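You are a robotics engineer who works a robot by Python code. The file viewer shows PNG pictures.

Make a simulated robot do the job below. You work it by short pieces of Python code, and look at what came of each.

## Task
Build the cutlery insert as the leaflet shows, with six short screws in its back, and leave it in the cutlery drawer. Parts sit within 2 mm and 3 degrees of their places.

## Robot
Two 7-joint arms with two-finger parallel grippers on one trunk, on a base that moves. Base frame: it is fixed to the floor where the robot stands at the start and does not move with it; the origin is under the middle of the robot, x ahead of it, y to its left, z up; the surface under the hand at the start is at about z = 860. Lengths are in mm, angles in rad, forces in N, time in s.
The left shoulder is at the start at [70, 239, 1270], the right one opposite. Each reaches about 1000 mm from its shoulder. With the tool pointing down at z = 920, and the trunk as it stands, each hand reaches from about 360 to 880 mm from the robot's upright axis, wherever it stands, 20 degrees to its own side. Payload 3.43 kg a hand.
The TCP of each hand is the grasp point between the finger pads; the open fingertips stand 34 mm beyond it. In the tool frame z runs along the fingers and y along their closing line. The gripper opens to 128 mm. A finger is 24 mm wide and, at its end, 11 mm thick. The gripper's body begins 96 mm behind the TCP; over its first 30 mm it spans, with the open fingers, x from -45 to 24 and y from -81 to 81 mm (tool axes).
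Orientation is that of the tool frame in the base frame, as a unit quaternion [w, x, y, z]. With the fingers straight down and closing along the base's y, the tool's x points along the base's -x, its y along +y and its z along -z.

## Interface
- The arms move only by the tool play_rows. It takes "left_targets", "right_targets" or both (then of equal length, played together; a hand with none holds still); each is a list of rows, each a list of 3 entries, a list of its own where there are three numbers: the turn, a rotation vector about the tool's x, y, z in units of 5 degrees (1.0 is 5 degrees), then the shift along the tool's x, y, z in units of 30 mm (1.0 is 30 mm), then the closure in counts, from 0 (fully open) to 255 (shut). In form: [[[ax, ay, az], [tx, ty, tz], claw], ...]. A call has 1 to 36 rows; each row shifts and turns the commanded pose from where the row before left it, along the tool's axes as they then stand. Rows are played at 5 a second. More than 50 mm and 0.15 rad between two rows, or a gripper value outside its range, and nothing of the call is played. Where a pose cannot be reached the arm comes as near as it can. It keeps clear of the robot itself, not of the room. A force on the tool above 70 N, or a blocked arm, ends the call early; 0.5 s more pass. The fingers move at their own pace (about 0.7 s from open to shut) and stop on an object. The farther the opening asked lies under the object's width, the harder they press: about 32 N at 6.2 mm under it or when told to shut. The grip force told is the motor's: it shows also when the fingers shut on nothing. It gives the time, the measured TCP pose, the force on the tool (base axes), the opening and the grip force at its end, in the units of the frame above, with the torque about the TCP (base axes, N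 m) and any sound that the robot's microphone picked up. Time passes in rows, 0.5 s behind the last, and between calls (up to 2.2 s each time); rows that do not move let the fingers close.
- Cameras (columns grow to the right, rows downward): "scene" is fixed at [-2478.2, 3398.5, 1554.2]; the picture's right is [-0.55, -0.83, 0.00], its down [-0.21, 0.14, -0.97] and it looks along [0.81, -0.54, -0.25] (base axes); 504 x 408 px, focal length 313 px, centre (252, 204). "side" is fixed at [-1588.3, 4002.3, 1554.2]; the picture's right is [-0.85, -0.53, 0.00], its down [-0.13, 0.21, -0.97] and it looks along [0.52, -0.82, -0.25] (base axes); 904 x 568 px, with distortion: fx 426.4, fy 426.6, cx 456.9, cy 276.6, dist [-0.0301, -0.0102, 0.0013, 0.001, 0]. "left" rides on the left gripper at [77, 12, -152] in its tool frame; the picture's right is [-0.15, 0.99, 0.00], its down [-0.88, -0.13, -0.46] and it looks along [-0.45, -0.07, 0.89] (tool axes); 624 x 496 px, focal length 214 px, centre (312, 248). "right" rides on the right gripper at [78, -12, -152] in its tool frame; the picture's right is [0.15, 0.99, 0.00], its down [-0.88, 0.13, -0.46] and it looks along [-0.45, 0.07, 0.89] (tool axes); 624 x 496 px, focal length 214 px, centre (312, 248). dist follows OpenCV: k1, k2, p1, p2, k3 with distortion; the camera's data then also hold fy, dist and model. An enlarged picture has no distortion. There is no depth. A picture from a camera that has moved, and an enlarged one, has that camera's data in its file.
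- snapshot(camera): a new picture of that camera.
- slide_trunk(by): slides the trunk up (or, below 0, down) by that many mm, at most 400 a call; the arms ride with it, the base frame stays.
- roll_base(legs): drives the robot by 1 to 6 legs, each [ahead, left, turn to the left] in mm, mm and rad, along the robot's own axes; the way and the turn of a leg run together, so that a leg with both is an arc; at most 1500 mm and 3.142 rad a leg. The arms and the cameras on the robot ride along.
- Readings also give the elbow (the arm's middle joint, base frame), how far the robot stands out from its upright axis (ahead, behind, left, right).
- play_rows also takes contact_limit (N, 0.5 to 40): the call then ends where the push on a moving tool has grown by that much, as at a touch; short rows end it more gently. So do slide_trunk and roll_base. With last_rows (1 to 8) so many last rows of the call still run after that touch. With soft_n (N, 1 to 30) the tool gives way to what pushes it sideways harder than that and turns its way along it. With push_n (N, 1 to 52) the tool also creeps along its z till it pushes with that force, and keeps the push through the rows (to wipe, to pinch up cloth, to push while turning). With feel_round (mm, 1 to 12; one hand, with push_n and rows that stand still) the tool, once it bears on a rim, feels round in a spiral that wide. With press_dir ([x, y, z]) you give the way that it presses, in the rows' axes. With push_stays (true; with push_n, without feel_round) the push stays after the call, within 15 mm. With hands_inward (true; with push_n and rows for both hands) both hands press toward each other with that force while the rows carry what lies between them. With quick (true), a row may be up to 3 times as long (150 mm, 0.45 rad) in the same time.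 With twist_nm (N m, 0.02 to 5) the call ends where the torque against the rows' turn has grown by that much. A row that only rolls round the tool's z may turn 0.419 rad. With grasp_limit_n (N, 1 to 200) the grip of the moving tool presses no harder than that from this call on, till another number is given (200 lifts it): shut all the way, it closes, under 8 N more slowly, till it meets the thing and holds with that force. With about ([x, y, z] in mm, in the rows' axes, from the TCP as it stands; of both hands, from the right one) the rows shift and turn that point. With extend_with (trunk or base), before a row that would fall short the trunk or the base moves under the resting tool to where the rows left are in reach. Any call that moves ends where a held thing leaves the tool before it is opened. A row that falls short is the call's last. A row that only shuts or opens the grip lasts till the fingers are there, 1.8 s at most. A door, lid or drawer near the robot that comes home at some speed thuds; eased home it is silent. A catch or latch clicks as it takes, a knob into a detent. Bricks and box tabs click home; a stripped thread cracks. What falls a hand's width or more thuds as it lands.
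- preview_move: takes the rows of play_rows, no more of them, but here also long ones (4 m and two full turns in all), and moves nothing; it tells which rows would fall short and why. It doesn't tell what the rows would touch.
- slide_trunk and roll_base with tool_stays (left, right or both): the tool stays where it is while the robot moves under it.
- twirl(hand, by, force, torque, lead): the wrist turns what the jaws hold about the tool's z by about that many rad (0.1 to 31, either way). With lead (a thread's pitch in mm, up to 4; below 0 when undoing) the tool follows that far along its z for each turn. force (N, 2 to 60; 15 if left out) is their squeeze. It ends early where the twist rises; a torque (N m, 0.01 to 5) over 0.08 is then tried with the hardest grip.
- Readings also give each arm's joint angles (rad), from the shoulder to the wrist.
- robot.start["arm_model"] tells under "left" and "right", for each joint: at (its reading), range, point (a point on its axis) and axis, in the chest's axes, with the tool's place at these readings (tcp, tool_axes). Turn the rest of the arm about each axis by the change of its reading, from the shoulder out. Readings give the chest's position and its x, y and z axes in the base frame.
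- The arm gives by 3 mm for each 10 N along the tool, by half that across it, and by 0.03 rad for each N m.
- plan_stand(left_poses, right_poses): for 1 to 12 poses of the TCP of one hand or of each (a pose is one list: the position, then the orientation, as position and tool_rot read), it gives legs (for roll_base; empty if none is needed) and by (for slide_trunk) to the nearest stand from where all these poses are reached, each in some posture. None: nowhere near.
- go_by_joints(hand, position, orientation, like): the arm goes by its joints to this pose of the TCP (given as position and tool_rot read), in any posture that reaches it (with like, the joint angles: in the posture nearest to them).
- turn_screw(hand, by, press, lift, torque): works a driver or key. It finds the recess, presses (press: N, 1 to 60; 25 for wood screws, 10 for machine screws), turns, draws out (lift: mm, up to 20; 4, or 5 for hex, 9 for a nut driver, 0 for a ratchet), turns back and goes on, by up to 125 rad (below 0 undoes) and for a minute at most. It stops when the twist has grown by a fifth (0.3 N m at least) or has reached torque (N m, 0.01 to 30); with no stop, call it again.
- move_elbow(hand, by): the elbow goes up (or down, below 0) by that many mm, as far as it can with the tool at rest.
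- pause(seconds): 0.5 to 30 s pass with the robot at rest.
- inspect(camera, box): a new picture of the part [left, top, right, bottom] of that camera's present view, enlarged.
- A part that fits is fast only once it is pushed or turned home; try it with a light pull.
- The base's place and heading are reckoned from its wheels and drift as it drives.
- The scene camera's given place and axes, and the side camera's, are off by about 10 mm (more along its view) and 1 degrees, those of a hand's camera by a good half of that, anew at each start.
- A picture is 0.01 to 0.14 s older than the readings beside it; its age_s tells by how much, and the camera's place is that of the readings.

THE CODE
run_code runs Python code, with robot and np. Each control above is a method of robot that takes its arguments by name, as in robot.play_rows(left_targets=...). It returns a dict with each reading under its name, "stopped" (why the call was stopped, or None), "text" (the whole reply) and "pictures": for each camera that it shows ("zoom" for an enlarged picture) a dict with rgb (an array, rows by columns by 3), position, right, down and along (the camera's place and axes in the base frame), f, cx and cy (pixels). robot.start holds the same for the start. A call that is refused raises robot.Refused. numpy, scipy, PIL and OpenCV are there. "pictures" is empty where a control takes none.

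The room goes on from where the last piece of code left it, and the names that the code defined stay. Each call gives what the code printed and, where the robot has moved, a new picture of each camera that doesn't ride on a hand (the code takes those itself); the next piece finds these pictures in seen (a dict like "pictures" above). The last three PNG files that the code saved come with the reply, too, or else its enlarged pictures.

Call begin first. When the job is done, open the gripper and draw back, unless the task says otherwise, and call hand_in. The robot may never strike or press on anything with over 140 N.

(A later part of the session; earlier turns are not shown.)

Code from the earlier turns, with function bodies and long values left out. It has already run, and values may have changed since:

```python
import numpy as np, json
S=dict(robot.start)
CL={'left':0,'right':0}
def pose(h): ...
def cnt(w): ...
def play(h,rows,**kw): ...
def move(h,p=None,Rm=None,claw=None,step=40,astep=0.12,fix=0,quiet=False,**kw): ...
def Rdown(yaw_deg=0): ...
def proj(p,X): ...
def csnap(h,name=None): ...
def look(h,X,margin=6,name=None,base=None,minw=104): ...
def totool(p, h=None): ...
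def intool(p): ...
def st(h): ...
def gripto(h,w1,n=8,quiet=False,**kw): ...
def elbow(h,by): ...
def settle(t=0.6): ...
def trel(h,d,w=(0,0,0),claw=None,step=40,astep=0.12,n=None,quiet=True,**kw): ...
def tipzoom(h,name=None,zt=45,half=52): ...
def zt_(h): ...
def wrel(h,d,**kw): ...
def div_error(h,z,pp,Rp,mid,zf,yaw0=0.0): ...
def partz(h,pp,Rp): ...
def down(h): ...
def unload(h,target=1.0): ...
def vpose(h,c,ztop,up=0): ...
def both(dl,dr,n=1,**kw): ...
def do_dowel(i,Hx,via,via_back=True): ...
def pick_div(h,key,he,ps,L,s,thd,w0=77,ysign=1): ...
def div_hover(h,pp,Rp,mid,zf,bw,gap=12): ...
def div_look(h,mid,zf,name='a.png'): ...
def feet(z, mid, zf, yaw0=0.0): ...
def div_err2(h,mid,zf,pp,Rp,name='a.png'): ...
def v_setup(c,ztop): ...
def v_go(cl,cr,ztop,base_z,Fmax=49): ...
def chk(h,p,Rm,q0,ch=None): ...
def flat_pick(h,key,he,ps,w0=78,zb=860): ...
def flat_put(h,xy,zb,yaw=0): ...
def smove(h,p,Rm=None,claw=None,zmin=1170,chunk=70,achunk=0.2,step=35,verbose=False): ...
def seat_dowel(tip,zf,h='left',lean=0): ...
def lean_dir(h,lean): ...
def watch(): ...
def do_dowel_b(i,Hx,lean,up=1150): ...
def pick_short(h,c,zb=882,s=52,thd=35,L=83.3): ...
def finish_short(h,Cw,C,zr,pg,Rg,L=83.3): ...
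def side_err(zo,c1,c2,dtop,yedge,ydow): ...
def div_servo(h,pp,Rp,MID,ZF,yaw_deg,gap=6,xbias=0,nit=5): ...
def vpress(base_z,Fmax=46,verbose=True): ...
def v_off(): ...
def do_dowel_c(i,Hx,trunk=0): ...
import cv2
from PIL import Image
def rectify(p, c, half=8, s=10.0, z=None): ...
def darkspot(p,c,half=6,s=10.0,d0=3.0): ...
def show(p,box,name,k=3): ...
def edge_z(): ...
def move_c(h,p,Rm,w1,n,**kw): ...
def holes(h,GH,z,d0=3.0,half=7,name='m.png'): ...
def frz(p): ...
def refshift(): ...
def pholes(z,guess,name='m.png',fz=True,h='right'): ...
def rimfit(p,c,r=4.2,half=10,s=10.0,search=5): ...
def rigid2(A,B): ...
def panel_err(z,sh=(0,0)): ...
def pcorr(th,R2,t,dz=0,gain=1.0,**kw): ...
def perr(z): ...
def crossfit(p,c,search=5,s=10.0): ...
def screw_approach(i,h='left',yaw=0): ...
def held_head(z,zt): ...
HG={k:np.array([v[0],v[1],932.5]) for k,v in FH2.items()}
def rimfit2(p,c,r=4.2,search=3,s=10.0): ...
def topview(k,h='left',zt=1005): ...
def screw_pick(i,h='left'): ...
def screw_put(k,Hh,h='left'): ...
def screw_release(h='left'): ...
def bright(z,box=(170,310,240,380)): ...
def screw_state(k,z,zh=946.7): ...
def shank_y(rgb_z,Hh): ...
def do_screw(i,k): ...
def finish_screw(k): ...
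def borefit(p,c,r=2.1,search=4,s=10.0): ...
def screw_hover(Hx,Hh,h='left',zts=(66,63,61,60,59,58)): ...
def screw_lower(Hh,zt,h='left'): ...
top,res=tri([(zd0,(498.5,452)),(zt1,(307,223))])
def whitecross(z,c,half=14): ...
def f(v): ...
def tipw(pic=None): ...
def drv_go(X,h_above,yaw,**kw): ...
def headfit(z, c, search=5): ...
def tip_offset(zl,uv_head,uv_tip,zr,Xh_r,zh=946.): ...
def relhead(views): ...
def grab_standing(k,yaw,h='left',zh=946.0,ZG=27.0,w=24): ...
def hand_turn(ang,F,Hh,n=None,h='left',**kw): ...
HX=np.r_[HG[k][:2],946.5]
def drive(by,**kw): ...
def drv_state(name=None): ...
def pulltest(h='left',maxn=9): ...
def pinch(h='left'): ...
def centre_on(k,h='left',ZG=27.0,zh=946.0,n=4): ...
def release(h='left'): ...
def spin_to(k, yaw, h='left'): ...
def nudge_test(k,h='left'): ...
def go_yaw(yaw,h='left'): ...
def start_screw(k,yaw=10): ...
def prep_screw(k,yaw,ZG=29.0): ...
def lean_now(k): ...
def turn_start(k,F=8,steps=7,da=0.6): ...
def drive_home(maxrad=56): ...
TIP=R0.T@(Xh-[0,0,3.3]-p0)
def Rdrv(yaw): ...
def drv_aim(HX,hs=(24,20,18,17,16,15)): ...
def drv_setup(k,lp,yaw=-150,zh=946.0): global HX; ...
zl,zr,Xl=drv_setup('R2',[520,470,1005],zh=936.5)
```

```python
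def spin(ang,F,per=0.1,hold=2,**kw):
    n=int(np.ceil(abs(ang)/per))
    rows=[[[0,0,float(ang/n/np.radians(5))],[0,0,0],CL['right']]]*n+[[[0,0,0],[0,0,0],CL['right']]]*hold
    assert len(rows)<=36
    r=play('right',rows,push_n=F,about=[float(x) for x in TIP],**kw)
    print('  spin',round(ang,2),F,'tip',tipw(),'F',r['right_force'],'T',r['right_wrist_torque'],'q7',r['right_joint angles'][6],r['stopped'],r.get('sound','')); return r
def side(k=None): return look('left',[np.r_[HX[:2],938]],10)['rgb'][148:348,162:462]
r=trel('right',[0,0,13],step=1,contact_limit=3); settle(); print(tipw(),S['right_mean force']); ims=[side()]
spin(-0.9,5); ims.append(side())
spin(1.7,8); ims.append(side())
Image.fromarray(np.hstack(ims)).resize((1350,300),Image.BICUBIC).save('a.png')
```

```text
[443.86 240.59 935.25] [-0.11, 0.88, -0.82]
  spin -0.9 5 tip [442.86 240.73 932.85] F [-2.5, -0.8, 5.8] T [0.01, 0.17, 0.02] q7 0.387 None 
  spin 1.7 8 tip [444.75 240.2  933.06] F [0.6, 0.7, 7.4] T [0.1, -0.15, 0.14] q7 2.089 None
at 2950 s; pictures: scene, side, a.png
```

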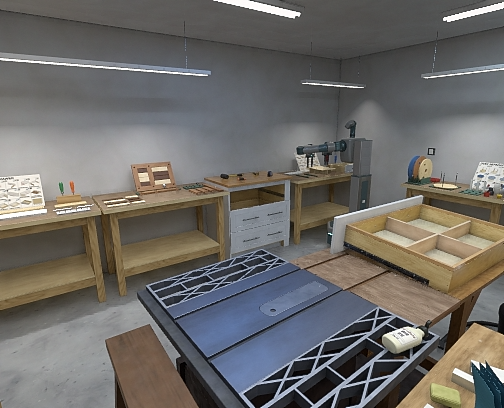

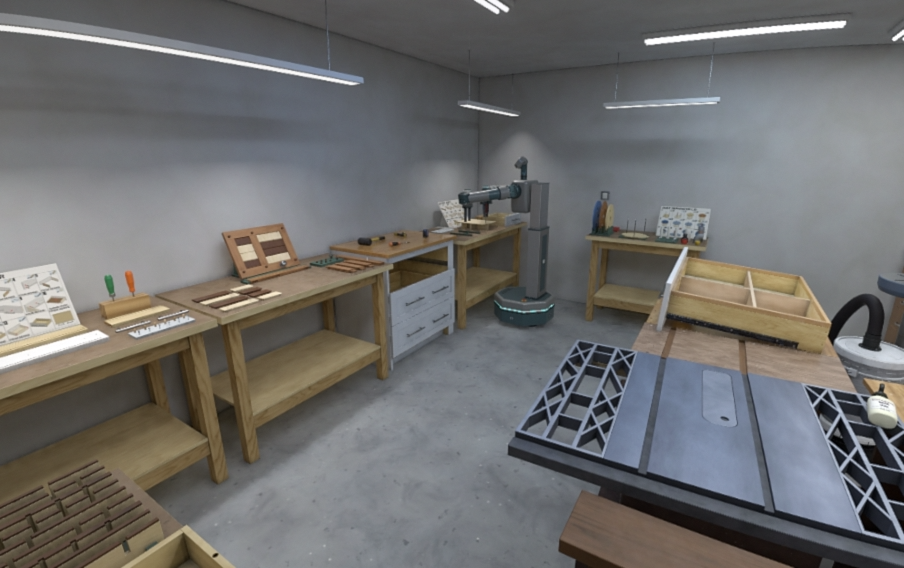

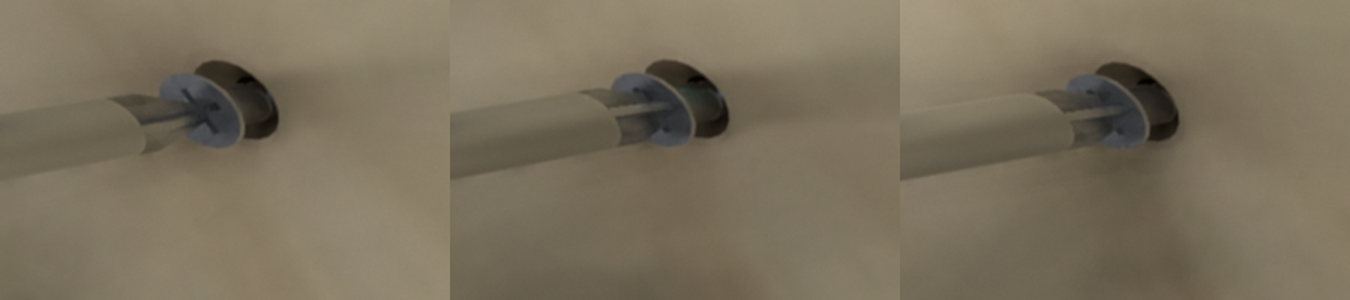

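```python
unload('right',3); HX[2]=946; r=drive_home(maxrad=22)
```

```text
{'stopped': None, 't': 3003.2, 'stops so far': 2, 'turned': 12.863}
 tip [444.54 240.01 933.04] -> [443.94 240.47 929.44] z [-0.02 -0.01 -1.  ] F [-0.1, 1.1, 4.9] T [0.01, -0.03, -0.02] q7 2.182 elbow [478.9, -80.6, 1165.3]
{'stopped': 'the twist has grown', 't': 3010.2, 'stops so far': 2, 'turned': 0.419}
 tip [443.94 240.47 929.44] -> [446.43 239.31 930.15] z [-0.   -0.01 -1.  ] F [-1.5, -0.2, 3.0] T [-0.05, 0.11, 0.02] q7 -1.805 elbow [488.0, -93.8, 1213.9]
total 13.282
at 3010 s; pictures: scene, side, a.png
```

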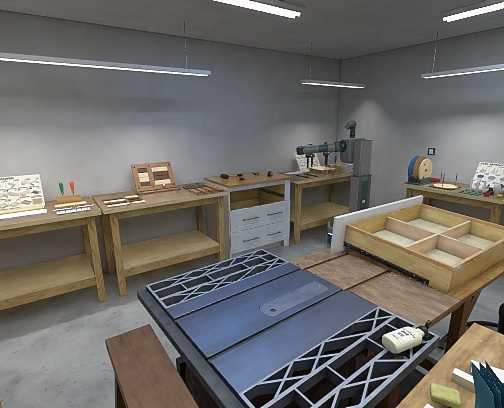

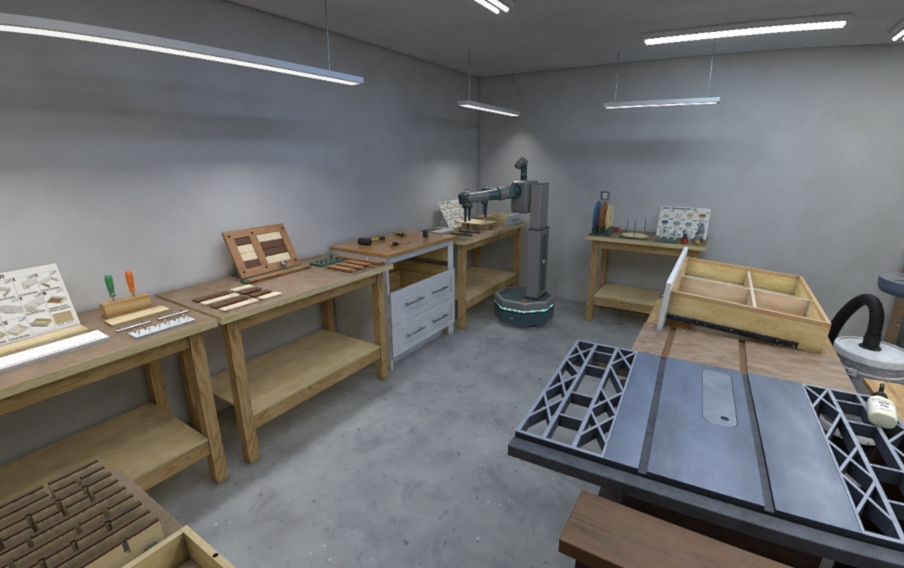

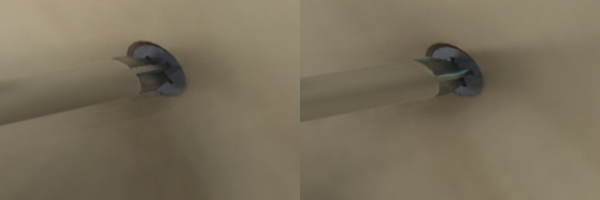

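```python
def drv_lift():
    r=wrel('right',[0,0,10],step=3,contact_limit=6); assert not r['stopped'],r['stopped']
    wrel('right',[0,0,45],step=12); settle()
def drv_seat():
    r=trel('right',[0,0,11],step=1,contact_limit=3); settle(); z0=tipw()[2]; ims=[side()]
    spin(-0.9,5); r=spin(1.7,8); ims.append(side()); z1=tipw()[2]
    return z1,ims
def full(k,lp):
    drv_lift(); done=side()
    zl,zr,Xl=drv_setup(k,lp)
    z1,ims=drv_seat()
    Image.fromarray(np.hstack([done]+ims)).save('c.png')
    assert 939.5<z1<944.8,z1
    unload('right',3); return drive_home()
r=full('S2',[645,535,1005])
```

```text
q [1.574, 0.154, -1.491, 1.616, -1.566, 1.646, 0.935] elbow [493.1, -47.1, 1281.9] out [703.0, 299.0, 608.0, 332.0]
  head [567.46 290.36 946.  ] 0.95 cross [-0.2 -0.1] 0.68 e [-0.95 -3.36  7.44]
  head [567.96 289.56 946.  ] 0.97 cross [-0.1  0. ] 0.66 e [0.49 0.1  3.24]
[565.66 287.26 946.  ] 0.96
  spin -0.9 5 tip [568.14 289.83 941.66] F [-1.3, -0.6, 5.6] T [-0.07, 0.12, 0.0] q7 0.028 None 
  spin 1.7 8 tip [569.6  290.31 941.35] F [1.4, 0.0, 6.8] T [-0.02, -0.09, 0.08] q7 1.735 None 
{'stopped': None, 't': 3099.4, 'stops so far': 2, 'turned': 13.404}
 tip [569.49 290.57 941.45] -> [571.07 291.16 937.95] z [ 0. -0. -1.] F [1.6, 0.8, 5.2] T [0.1, -0.12, -0.02] q7 2.342 elbow [489.8, -40.1, 1221.6]
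{'stopped': None, 't': 3156.4, 'stops so far': 2, 'turned': 18.483}
 tip [571.07 291.16 937.95] -> [569.1  290.04 933.34] z [-0. -0. -1.] F [1.8, 1.2, 7.6] T [0.22, -0.06, -0.02] q7 2.054 elbow [490.5, -35.9, 1211.7]
{'stopped': 'the twist has grown', 't': 3203.2, 'stops so far': 2, 'turned': 13.666}
 tip [569.1  290.04 933.34] -> [570.33 287.23 930.35] z [-0. -0. -1.] F [-0.3, 0.0, 3.6] T [0.0, 0.17, 0.01] q7 -1.569 elbow [495.9, -43.6, 1249.1]
total 45.553
at 3203 s; pictures: scene, side, b.png, c.png, a.png
```

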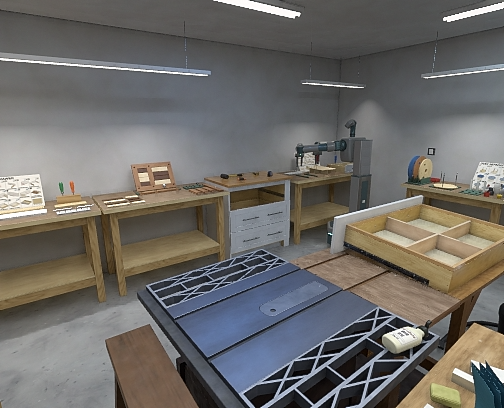

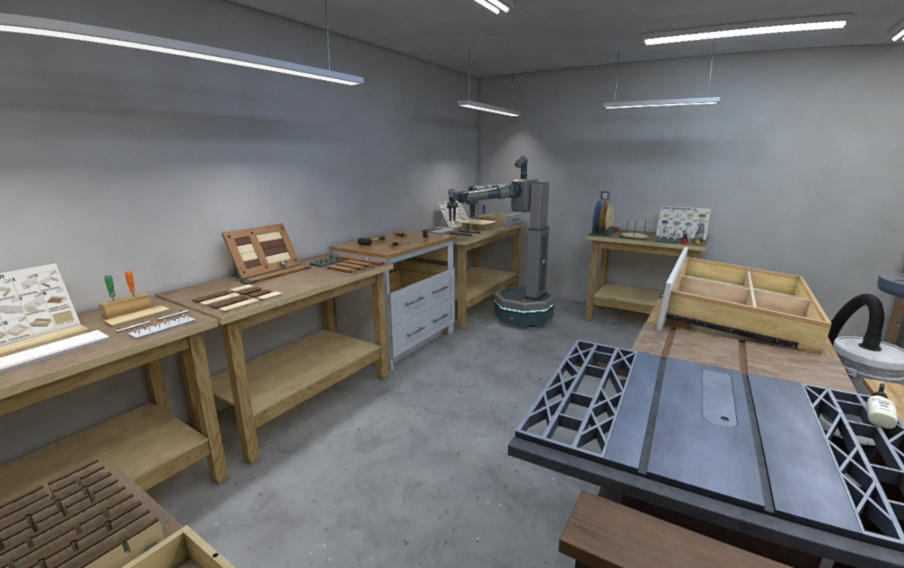

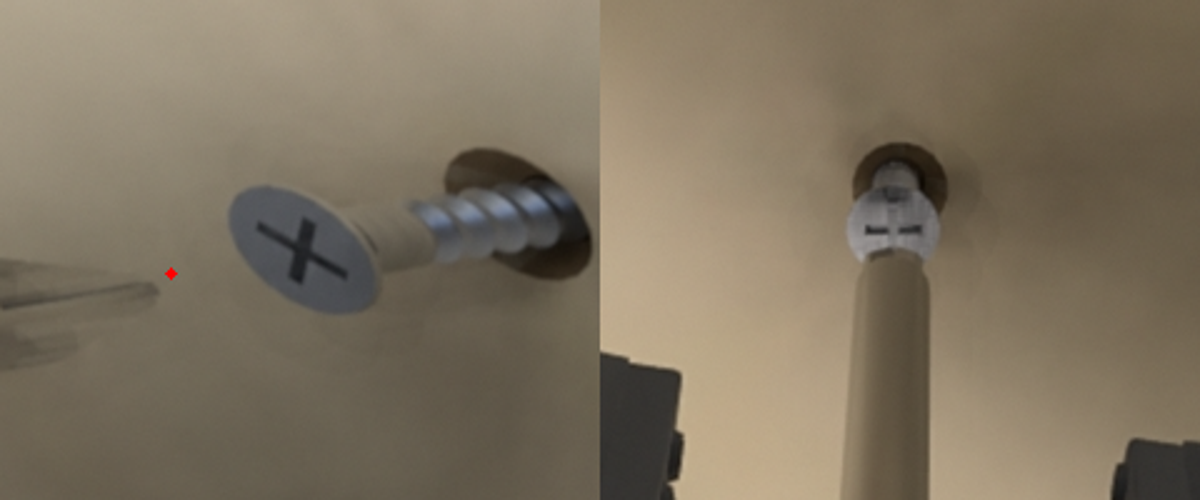

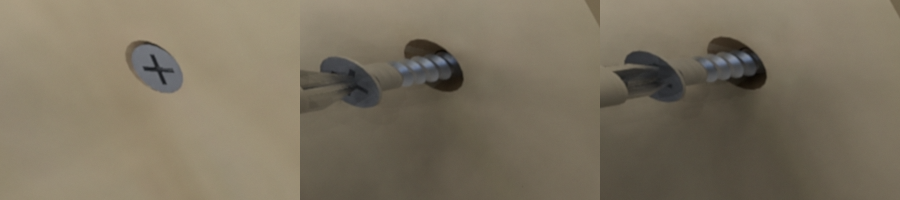

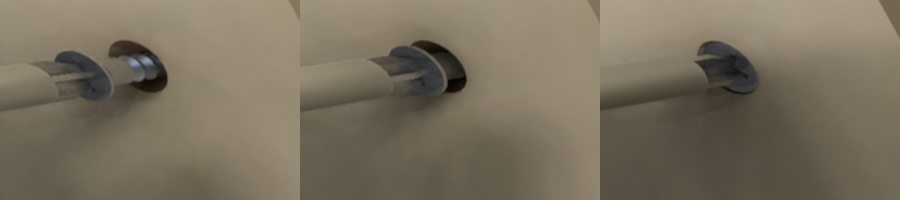

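```python
r=full('S1',[745,525,1005])
```

```text
q [1.578, 0.077, -1.494, 1.201, -1.593, 1.642, 0.592] elbow [497.1, -11.9, 1282.5] out [799.0, 299.0, 535.0, 312.0]
  head [676.63 280.18 946.  ] 0.9 cross [-0.2 -0.1] 0.87 e [ 0.99 -2.49  3.53]
  head [677.93 279.68 946.  ] 0.89 cross [-0.1  0. ] 0.85 e [-0.59  0.16  3.72]
[676.03 276.38 946.  ] 0.97
  spin -0.9 5 tip [676.82 279.98 943.95] F [-1.4, -1.7, 3.8] T [-0.19, -0.01, 0.0] q7 -0.305 None 
  spin 1.7 8 tip [679.11 281.46 941.95] F [2.1, -1.1, 7.2] T [-0.02, -0.11, 0.06] q7 1.401 None 
{'stopped': None, 't': 3287.5, 'stops so far': 2, 'turned': 13.404}
 tip [679.16 281.59 941.95] -> [678.91 279.69 938.05] z [-0.01  0.01 -1.  ] F [-0.6, 0.2, 6.2] T [0.02, 0.0, 0.03] q7 2.267 elbow [497.1, -13.0, 1256.3]
{'stopped': None, 't': 3340.3, 'stops so far': 2, 'turned': 18.099}
 tip [678.91 279.69 938.05] -> [678.56 279.67 934.35] z [-0.01  0.01 -1.  ] F [0.5, 1.5, 2.5] T [0.11, -0.04, 0.13] q7 1.99 elbow [496.7, -13.2, 1260.0]
{'stopped': 'the twist has grown', 't': 3385.0, 'stops so far': 2, 'turned': 14.975}
 tip [678.56 279.67 934.35] -> [676.96 278.97 929.55] z [-0.01 -0.   -1.  ] F [-0.9, -0.5, 4.4] T [-0.05, 0.09, -0.01] q7 0.14 elbow [494.7, -7.8, 1261.7]
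total 46.478
at 3385 s; pictures: scene, side, b.png, c.png, a.png
```

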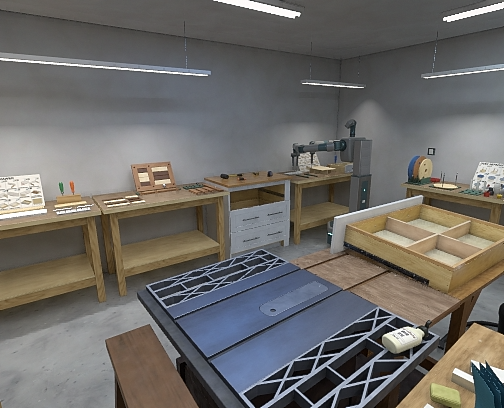

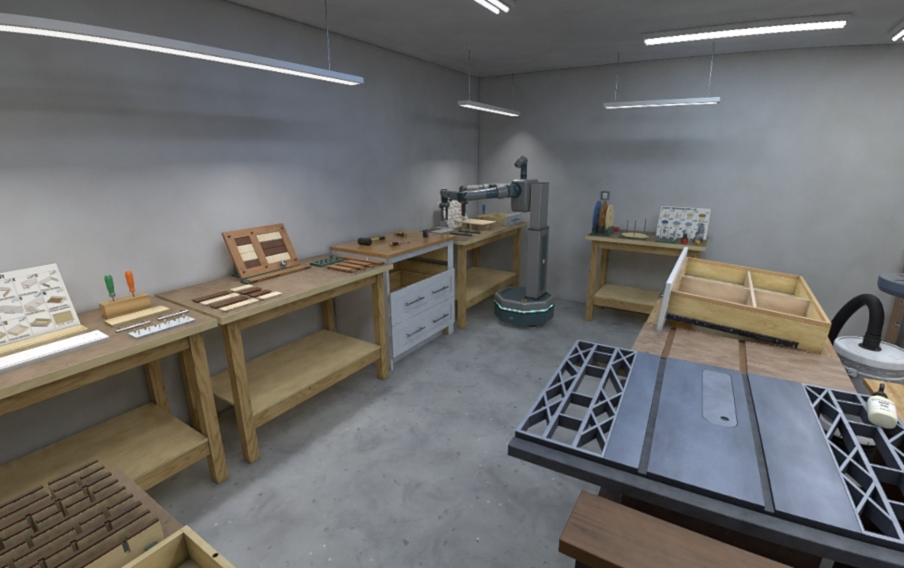

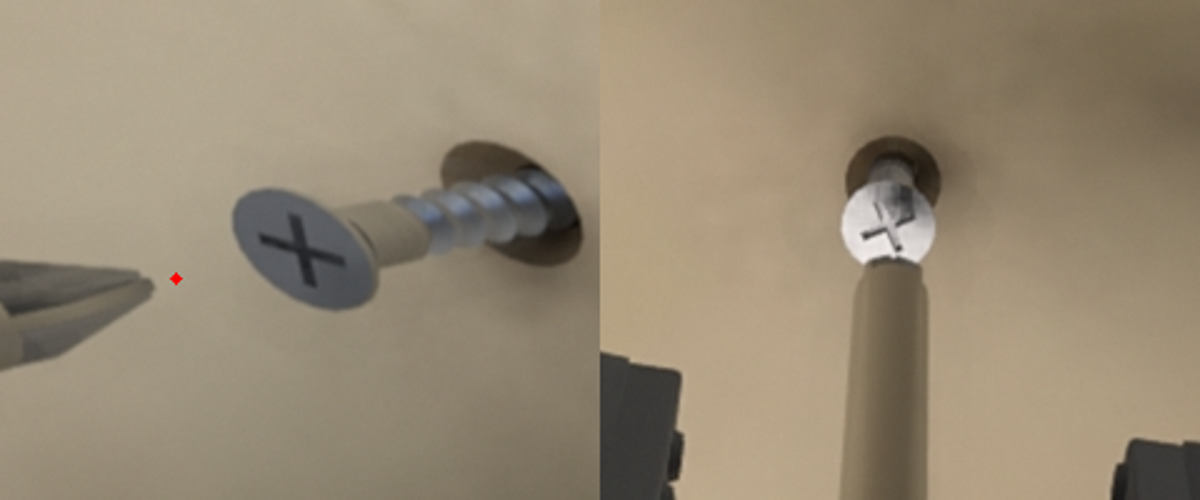

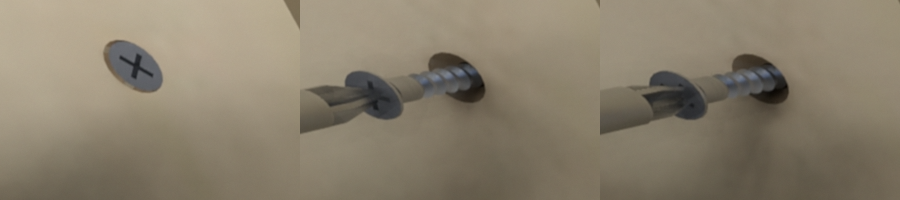

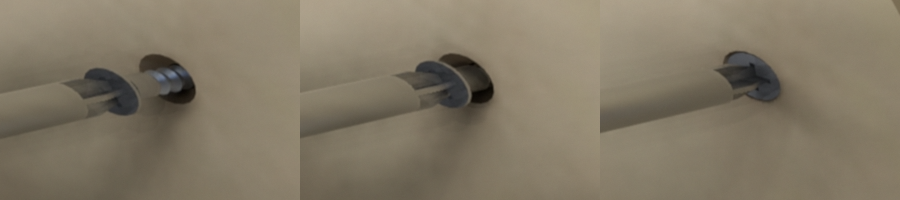

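```python
drv_lift(); done=side()
smove('right',[HG['L1'][0],HG['L1'][1],1095],pose('right')[1],zmin=1250)
def full2(k,lp):
    zl,zr,Xl=drv_setup(k,lp)
    z1,ims=drv_seat()
    Image.fromarray(np.hstack([done]+ims)).save('c.png')
    assert 939.5<z1<944.8,z1
    unload('right',3); return drive_home()
r=full2('L1',[690,345,1010])
```

```text
q [1.574, 0.532, -1.494, 1.695, -1.562, 1.644, 0.639] elbow [450.5, -201.3, 1283.8] out [743.0, 299.0, 461.0, 501.0]
  head [618.46  93.65 946.  ] 0.96 cross [-0.2 -0.1] 0.77 e [-2.26 -0.85  6.35]
  head [619.76  94.55 946.  ] 0.98 cross [0. 0.] 0.83 e [ 0.23 -0.92  1.95]
  head [619.46  94.15 946.  ] 0.98 cross [-0.1 -0.1] 0.62 e [-0.8   0.6   2.63]
  head [619.76  93.45 946.  ] 0.97 cross [-0.1 -0.1] 0.65 e [-0.34  0.12  1.  ]
[618.76  92.15 946.  ] 0.97
  spin -0.9 5 tip [620.05  94.42 943.25] F [-1.6, -1.3, 4.6] T [-0.2, 0.12, -0.02] q7 -0.264 None 
  spin 1.7 8 tip [622.43  93.81 942.34] F [0.6, -2.2, 7.7] T [-0.15, -0.02, 0.07] q7 1.429 None 
{'stopped': None, 't': 3473.6, 'stops so far': 2, 'turned': 13.928}
 tip [622.4   93.89 942.34] -> [622.55  93.55 938.85] z [-0.01  0.01 -1.  ] F [0.9, -0.6, 4.9] T [0.08, -0.09, 0.0] q7 2.32 elbow [448.9, -190.6, 1183.6]
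{'stopped': None, 't': 3523.8, 'stops so far': 2, 'turned': 18.413}
 tip [622.55  93.55 938.85] -> [621.52  93.71 932.66] z [ 0.    0.01 -1.  ] F [1.2, 1.1, 7.1] T [0.09, -0.13, 0.01] q7 2.032 elbow [443.6, -180.9, 1166.2]
{'stopped': 'the twist has grown', 't': 3565.9, 'stops so far': 2, 'turned': 13.614}
 tip [621.52  93.71 932.66] -> [620.15  91.96 929.95] z [-0. -0. -1.] F [-2.2, 0.2, 3.4] T [-0.01, 0.16, 0.01] q7 -1.604 elbow [452.9, -199.7, 1218.6]
total 45.955
at 3566 s; pictures: scene, side, b.png, c.png, a.png
```

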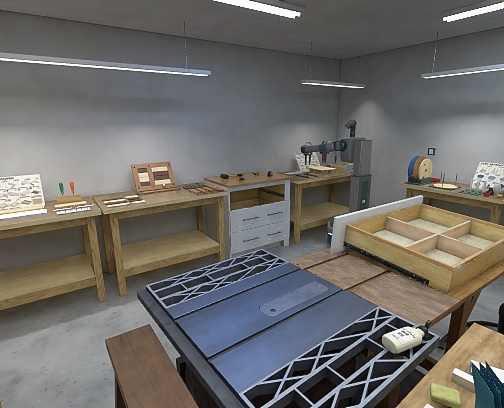

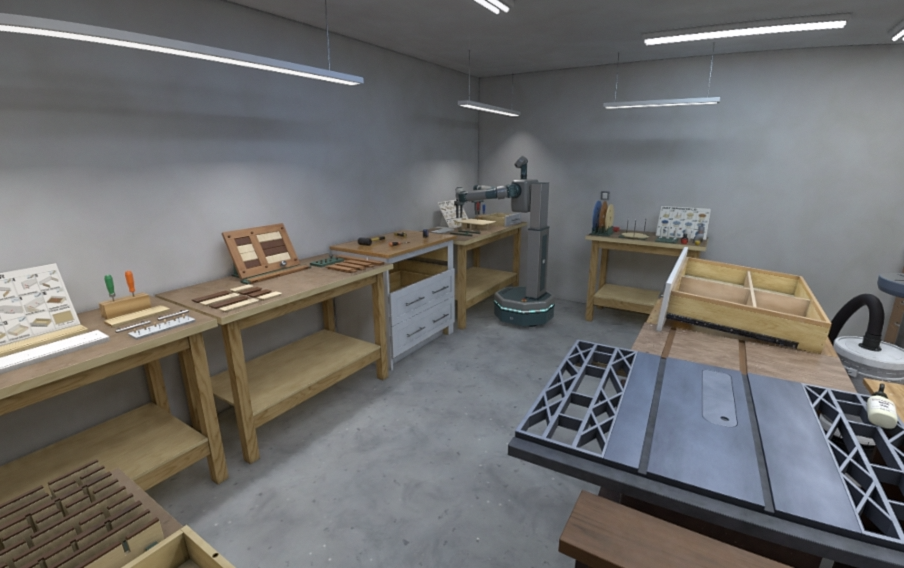

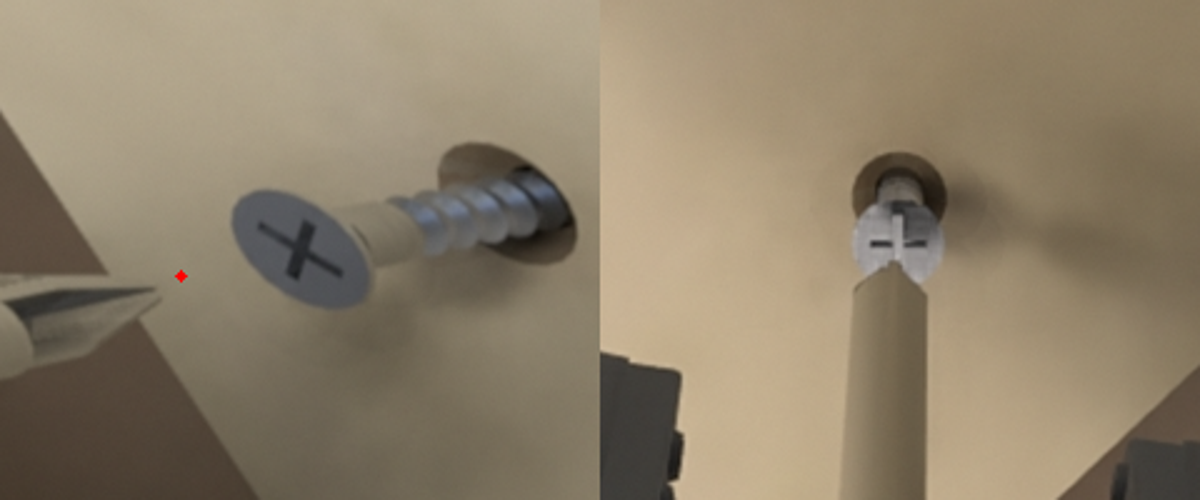

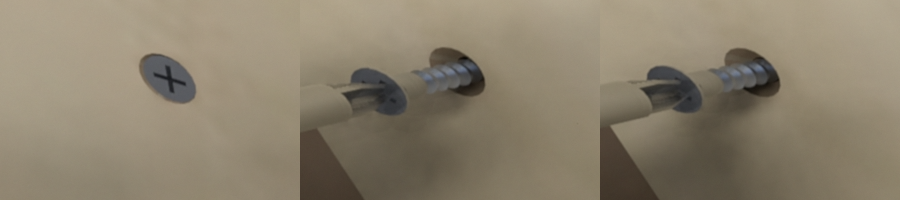

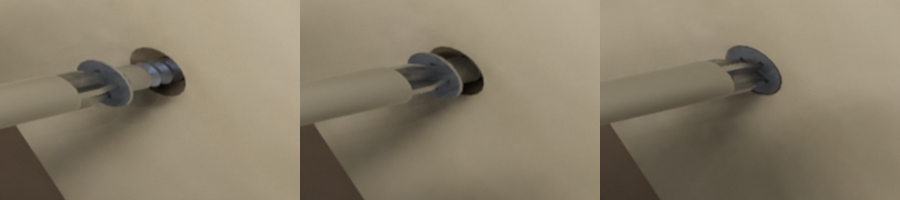

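```python
drv_lift(); done=side()
def drive_home(maxrad=56):
    tot=0; ims=[]
    for i in range(5):
        if S['right_elbow'][2]<1130: elbow('right',120)
        r=drive(min(45,maxrad-tot)); tot+=r['turned']; ims.append(side())
        if r['stopped'] or tot>maxrad-1: break
    print('total',tot)
    Image.fromarray(np.hstack(ims)).save('a.png'); return r
r=full2('L2',[585,355,1010])
```

```text
right elbow [450.6, -199.6, 1317.1] [1.679, 0.531, -1.595, 1.693, -1.482, 1.592, 0.583] None {}
  q [1.67, 0.604, -1.599, 2.053, -1.485, 1.559, 0.923] elbow [434.5, -228.2, 1309.2] out [635.0, 299.0, 511.0, 524.0]
  head [510.88 104.58 946.  ] 0.86 cross [-1.2 -0.4] 0.33 e [-2.17 -4.97  6.29]
  head [510.58 103.38 946.  ] 0.87 cross [-1.5 -0.5] 0.38 e [-1.15 -1.36  4.22]
  head [510.18 103.58 946.  ] 0.88 cross [-1.5 -0.5] 0.42 e [ 0.32 -0.64  1.8 ]
  head [509.58 104.58 946.  ] 0.89 cross [-1.5 -0.5] 0.4 e [0.06 0.87 2.16]
  head [509.18 104.08 946.  ] 0.88 cross [0.1 0.2] 0.53 e [-0.07  0.37 -0.12]
[509.68 103.68 946.  ] 0.96
  spin -0.9 5 tip [509.99 103.77 942.05] F [0.1, 0.8, 4.3] T [0.04, -0.01, -0.01] q7 0.044 None 
  spin 1.7 8 tip [512.06 103.83 942.05] F [1.3, 1.6, 8.4] T [0.1, -0.1, 0.07] q7 1.744 None 
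{'stopped': None, 't': 3652.3, 'stops so far': 2, 'turned': 13.404}
 tip [511.95 104.07 942.05] -> [511.22 104.71 938.35] z [-0.01  0.01 -1.  ] F [-0.1, 1.3, 5.0] T [0.11, 0.0, 0.01] q7 2.257 elbow [429.8, -208.3, 1159.7]
{'stopped': None, 't': 3704.1, 'stops so far': 2, 'turned': 18.448}
 tip [511.22 104.71 938.35] -> [511.95 104.05 933.36] z [ 0.    0.01 -1.  ] F [1.1, 1.1, 4.4] T [0.13, -0.1, 0.0] q7 1.963 elbow [423.4, -193.9, 1125.5]
right elbow [433.6, -230.1, 1253.7] [1.52, 0.604, -1.527, 2.073, -1.602, 1.599, 2.026] None {}
{'stopped': 'the twist has grown', 't': 3749.5, 'stops so far': 2, 'turned': 14.12}
 tip [511.62 104.92 933.75] -> [511.23 100.99 929.25] z [-0. -0. -1.] F [-1.6, 1.4, 2.6] T [0.08, 0.21, 0.01] q7 -1.279 elbow [434.4, -216.3, 1185.5]
total 45.972
at 3750 s; pictures: scene, side, b.png, c.png, a.png
```

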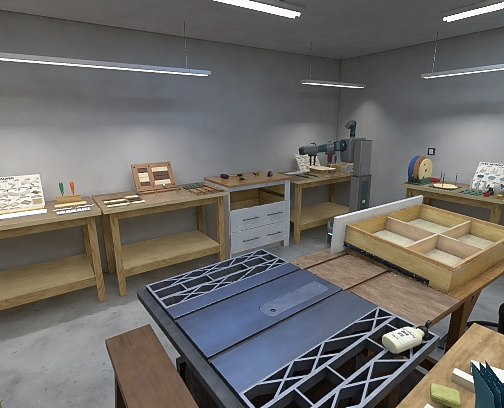

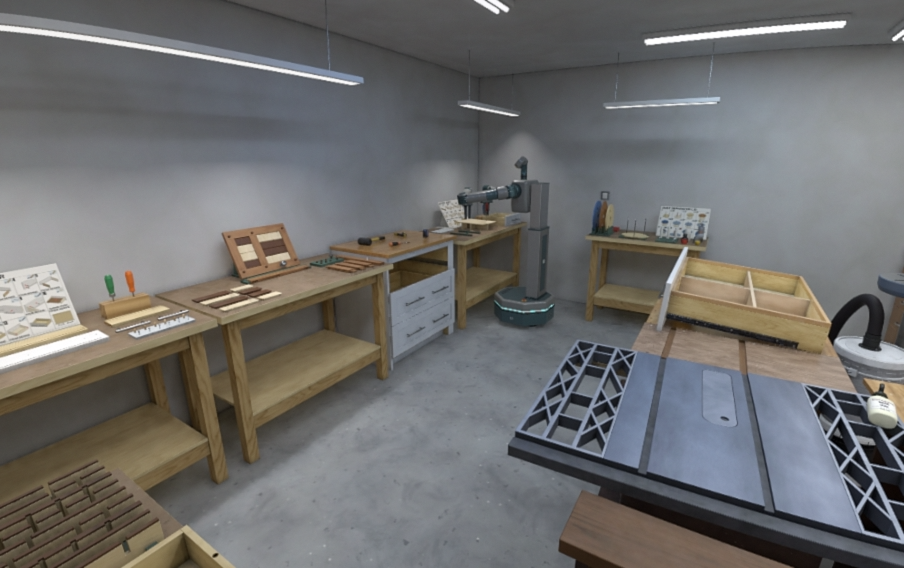

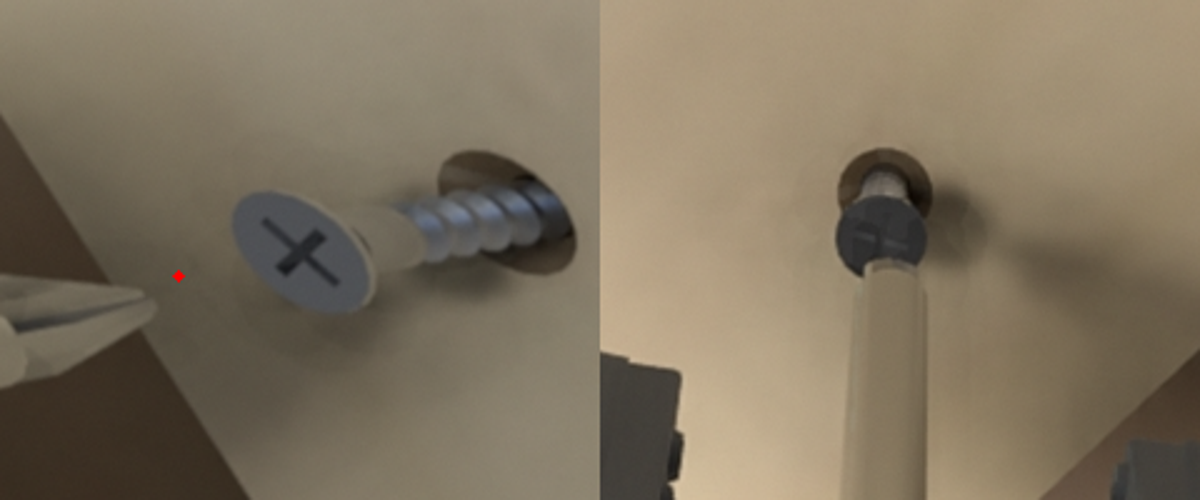

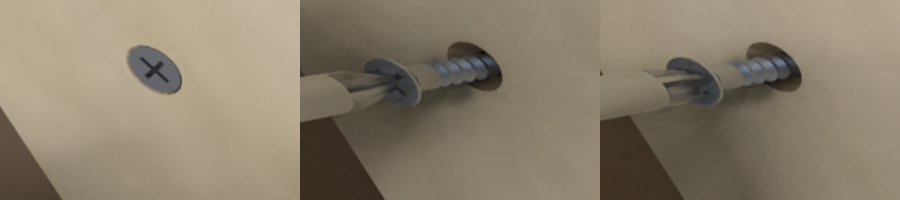

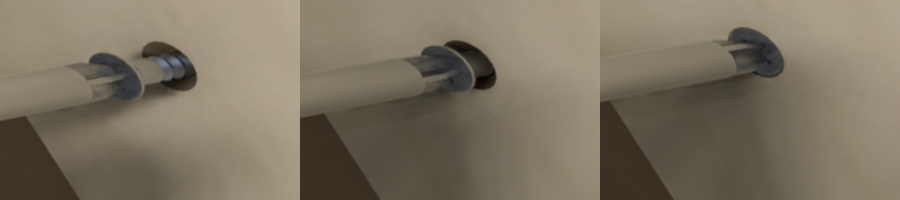

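```python
drv_lift(); done=side()
q7=S['right_joint angles'][6]; print(q7)
smove('right',[560,30,1130],Rdown(-90),zmin=1270,achunk=0.5)
smove('right',[690,-120,1130],Rdown(-90),zmin=1270)
Rm=Rdrv(-90); DH=np.array([754.,-211.5,929.])
smove('right',DH+[0,0,70]-Rm@TIP,Rm,zmin=1270)
move('right',DH+[0,0,30]-Rm@TIP,Rm,fix=1,quiet=True); settle(); st('right')
z=tipzoom('right','a.png',zt=100); p0,R0=totool(z)
for r_ in (4.5,5,5.5): print(r_,rimfit(z,DH,r=r_,search=6,half=14))
pr=csnap('right','r.png')
```

```text
-1.253
right elbow [435.6, -225.0, 1322.1] [1.705, 0.6, -1.62, 2.077, -1.477, 1.543, -1.265] None {}
  q [1.639, 0.696, -1.679, 0.948, -1.489, 1.545, -1.33] elbow [414.1, -262.0, 1296.1] out [825.0, 299.0, 510.0, 562.0]
4.5 (array([ 752.85, -209.11,  929.  ]), np.float64(4.497304938393251), np.float64(0.787511523417764))
5 (array([ 753.29, -210.35,  929.  ]), np.float64(5.07677867080555), np.float64(0.8663776437024282))
5.5 (array([ 753.87, -209.94,  929.  ]), np.float64(5.532811442026836), np.float64(0.9877237255392757))
at 3767 s; pictures: scene, side, a.png, r.png
```

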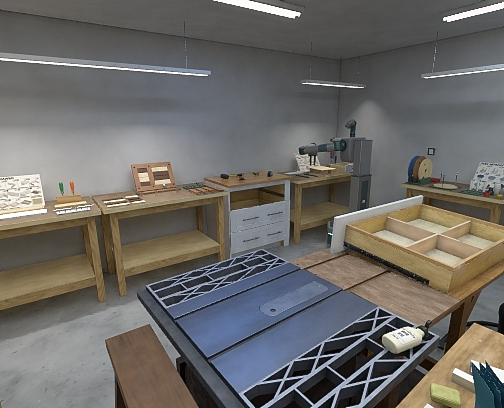

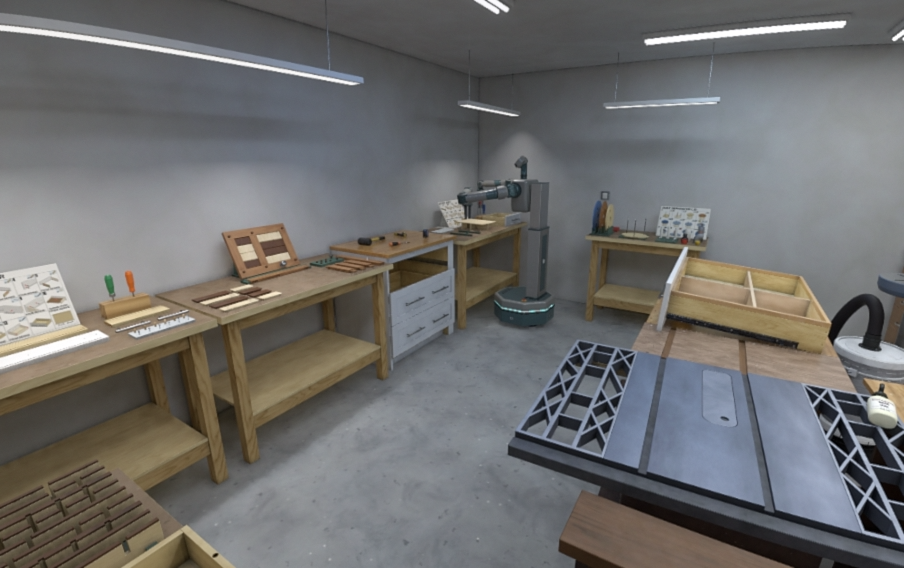

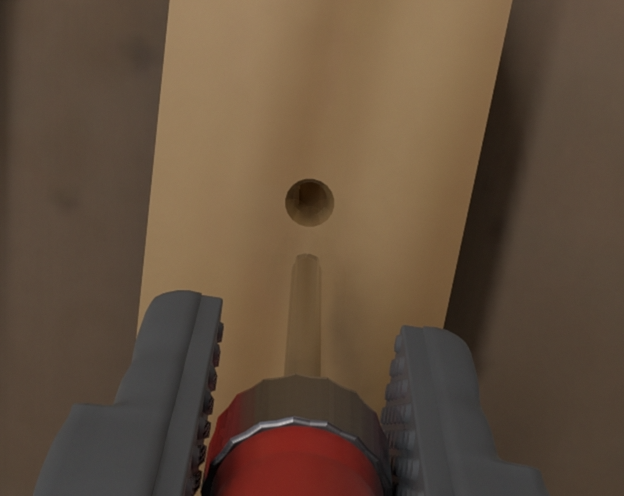

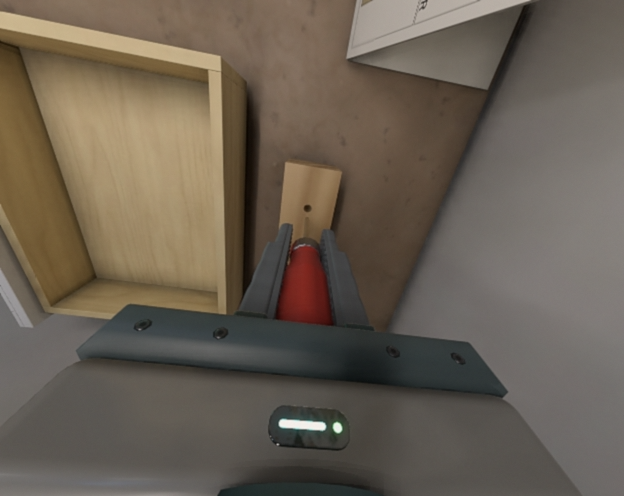

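```python
X=np.array([753.87,-209.94,929.])
for it,hh in enumerate((24,22,21,20)):
    z=tipzoom('right',zt=100); p0,R0=totool(z); X,rr,q=rimfit(z,X,r=5.5,search=3,half=12); e=R0.T@(X-p0)-TIP-[0,0,hh]; print(X,rr,q,e)
    if it>0 and np.abs(e[:2]).max()<0.6: break
    trel('right',[e[0]*0.75,e[1]*0.75,max(e[2],0.5)],step=4); settle()
r=trel('right',[0,0,hh+e[2]+15],step=3,contact_limit=4,quiet=False)
if not r['stopped']:
    r=trel('right',[0,0,zt_('right')-967],step=3,contact_limit=5,quiet=False)
settle(); print(S['right_mean force'],tipw()); st('right')
z=tipzoom('right','a.png',zt=30); pr=csnap('right','r.png')
```

```text
[ 753.86 -209.93  929.  ] 5.554149498428639 0.9876416435199751 [ 2.57 -0.03  5.16]
[ 753.35 -209.43  929.  ] 5.53630113792339 0.9868384254487046 [-0.29  1.81  1.27]
[ 753.75 -209.43  929.  ] 5.569040832490375 0.9855325246340626 [0.05 1.07 0.78]
[ 753.47 -212.36  929.  ] 5.545996655020079 0.9866140739184694 [-0.48 -0.25  1.19]
t=3773.6 stop=None
 right p=[755.8, -209.3, 1008.9] z=[-0.0, 0.003, -1.0] y=[1.0, 0.003, 0.0] F=[0.2, 0.9, -1.8] T=[-0.02, -0.03, 0.02] w=26.8 g=25.5
t=3776.8 stop=None
 right p=[757.5, -210.3, 967.6] z=[-0.0, 0.003, -1.0] y=[1.0, 0.003, 0.0] F=[0.0, 0.1, -0.4] T=[-0.04, 0.01, -0.06] w=26.8 g=25.4
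[-0.39, -0.1, -0.84] [ 756.07 -209.81  873.05]
  q [1.515, 0.681, -1.681, 0.927, -1.517, 1.422, -1.335] elbow [418.1, -257.7, 1254.6] out [825.0, 299.0, 510.0, 556.0]
at 3777 s; pictures: scene, side, a.png, r.png
```

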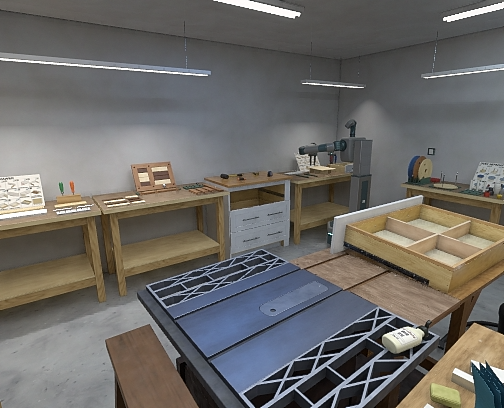

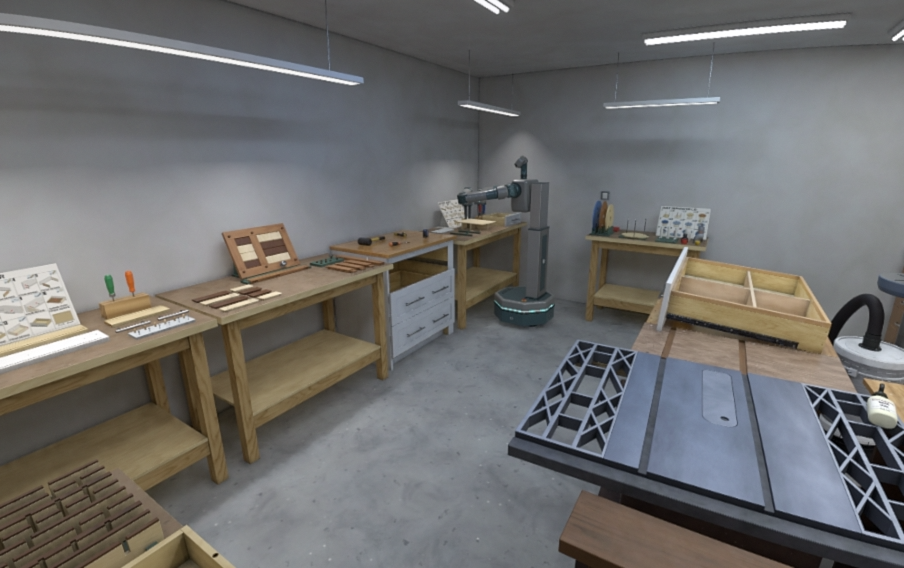

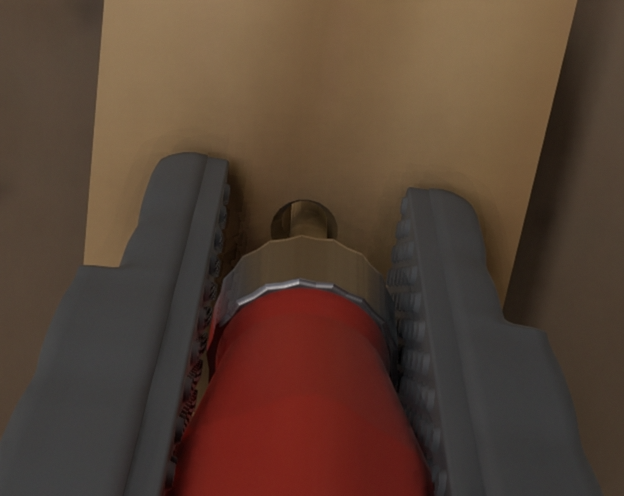

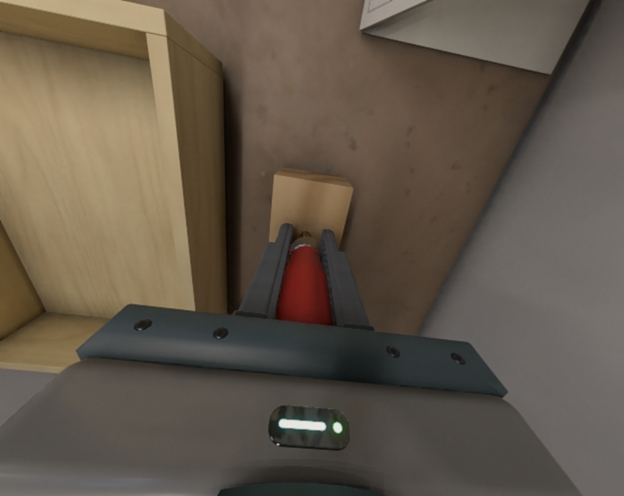

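```python
trel('right',[0,-0.8,2.2],step=1,contact_limit=4)
gripto('right',31,10,quiet=True); gripto('right',58,5)
r=wrel('right',[0,0,140],step=10,contact_limit=4,quiet=False); assert not r['stopped']
settle(); z=look('right',np.array([[754,-214,1058],[754,-214,930],[754,-298,1058]]),margin=10,name='a.png'); print(whitecross(z,top))
smove('right',[560,-150,1150],Rdown(-90),claw=0,zmin=1250)
move('left',[590,200,1130],Rdown(0),claw=0,quiet=True); settle()
pl=csnap('left','l.png'); ims=[]
for k in ('S1','S2','R1','R2','L1','L2'):
    c=HG[k]; z=look('left',[c],4); X,q,a=crossfit(z,c,8); print(k,X,q); HG[k]=X; ims.append(rectify(z,X,half=9,s=16)[0])
Image.fromarray(np.vstack([np.hstack(ims[:3]),np.hstack(ims[3:])])).save('m.png')
```

```text
t=3783.3 stop=None
 right p=[755.9, -208.0, 964.6] z=[-0.001, -0.004, -1.0] y=[1.0, 0.003, -0.001] F=[0.3, -0.5, 1.0] T=[0.01, 0.0, 0.01] w=58.1 g=0.1
 extra {'left_mean force': [0.03, 0.17, 0.01], 'right_mean force': [-0.11, -0.02, -0.01]}
t=3789.6 stop=None
 right p=[756.5, -208.0, 1104.9] z=[-0.001, -0.004, -1.0] y=[1.0, 0.003, -0.001] F=[0.0, 0.2, -0.2] T=[0.01, 0.0, -0.02] w=58.1 g=0.0
(array([ 757.11, -205.91, 1058.61]), np.float64(41.26))
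S1 [682.03 275.48 932.5 ] 0.97
S2 [571.96 287.96 932.5 ] 0.77
R1 [715.66 210.97 932.5 ] 0.97
R2 [445.66 241.15 932.5 ] 0.78
L1 [620.76  89.55 932.5 ] 0.84
L2 [510.58 102.08 932.5 ] 0.84
at 3797 s; pictures: scene, side, a.png, l.png, m.png
```

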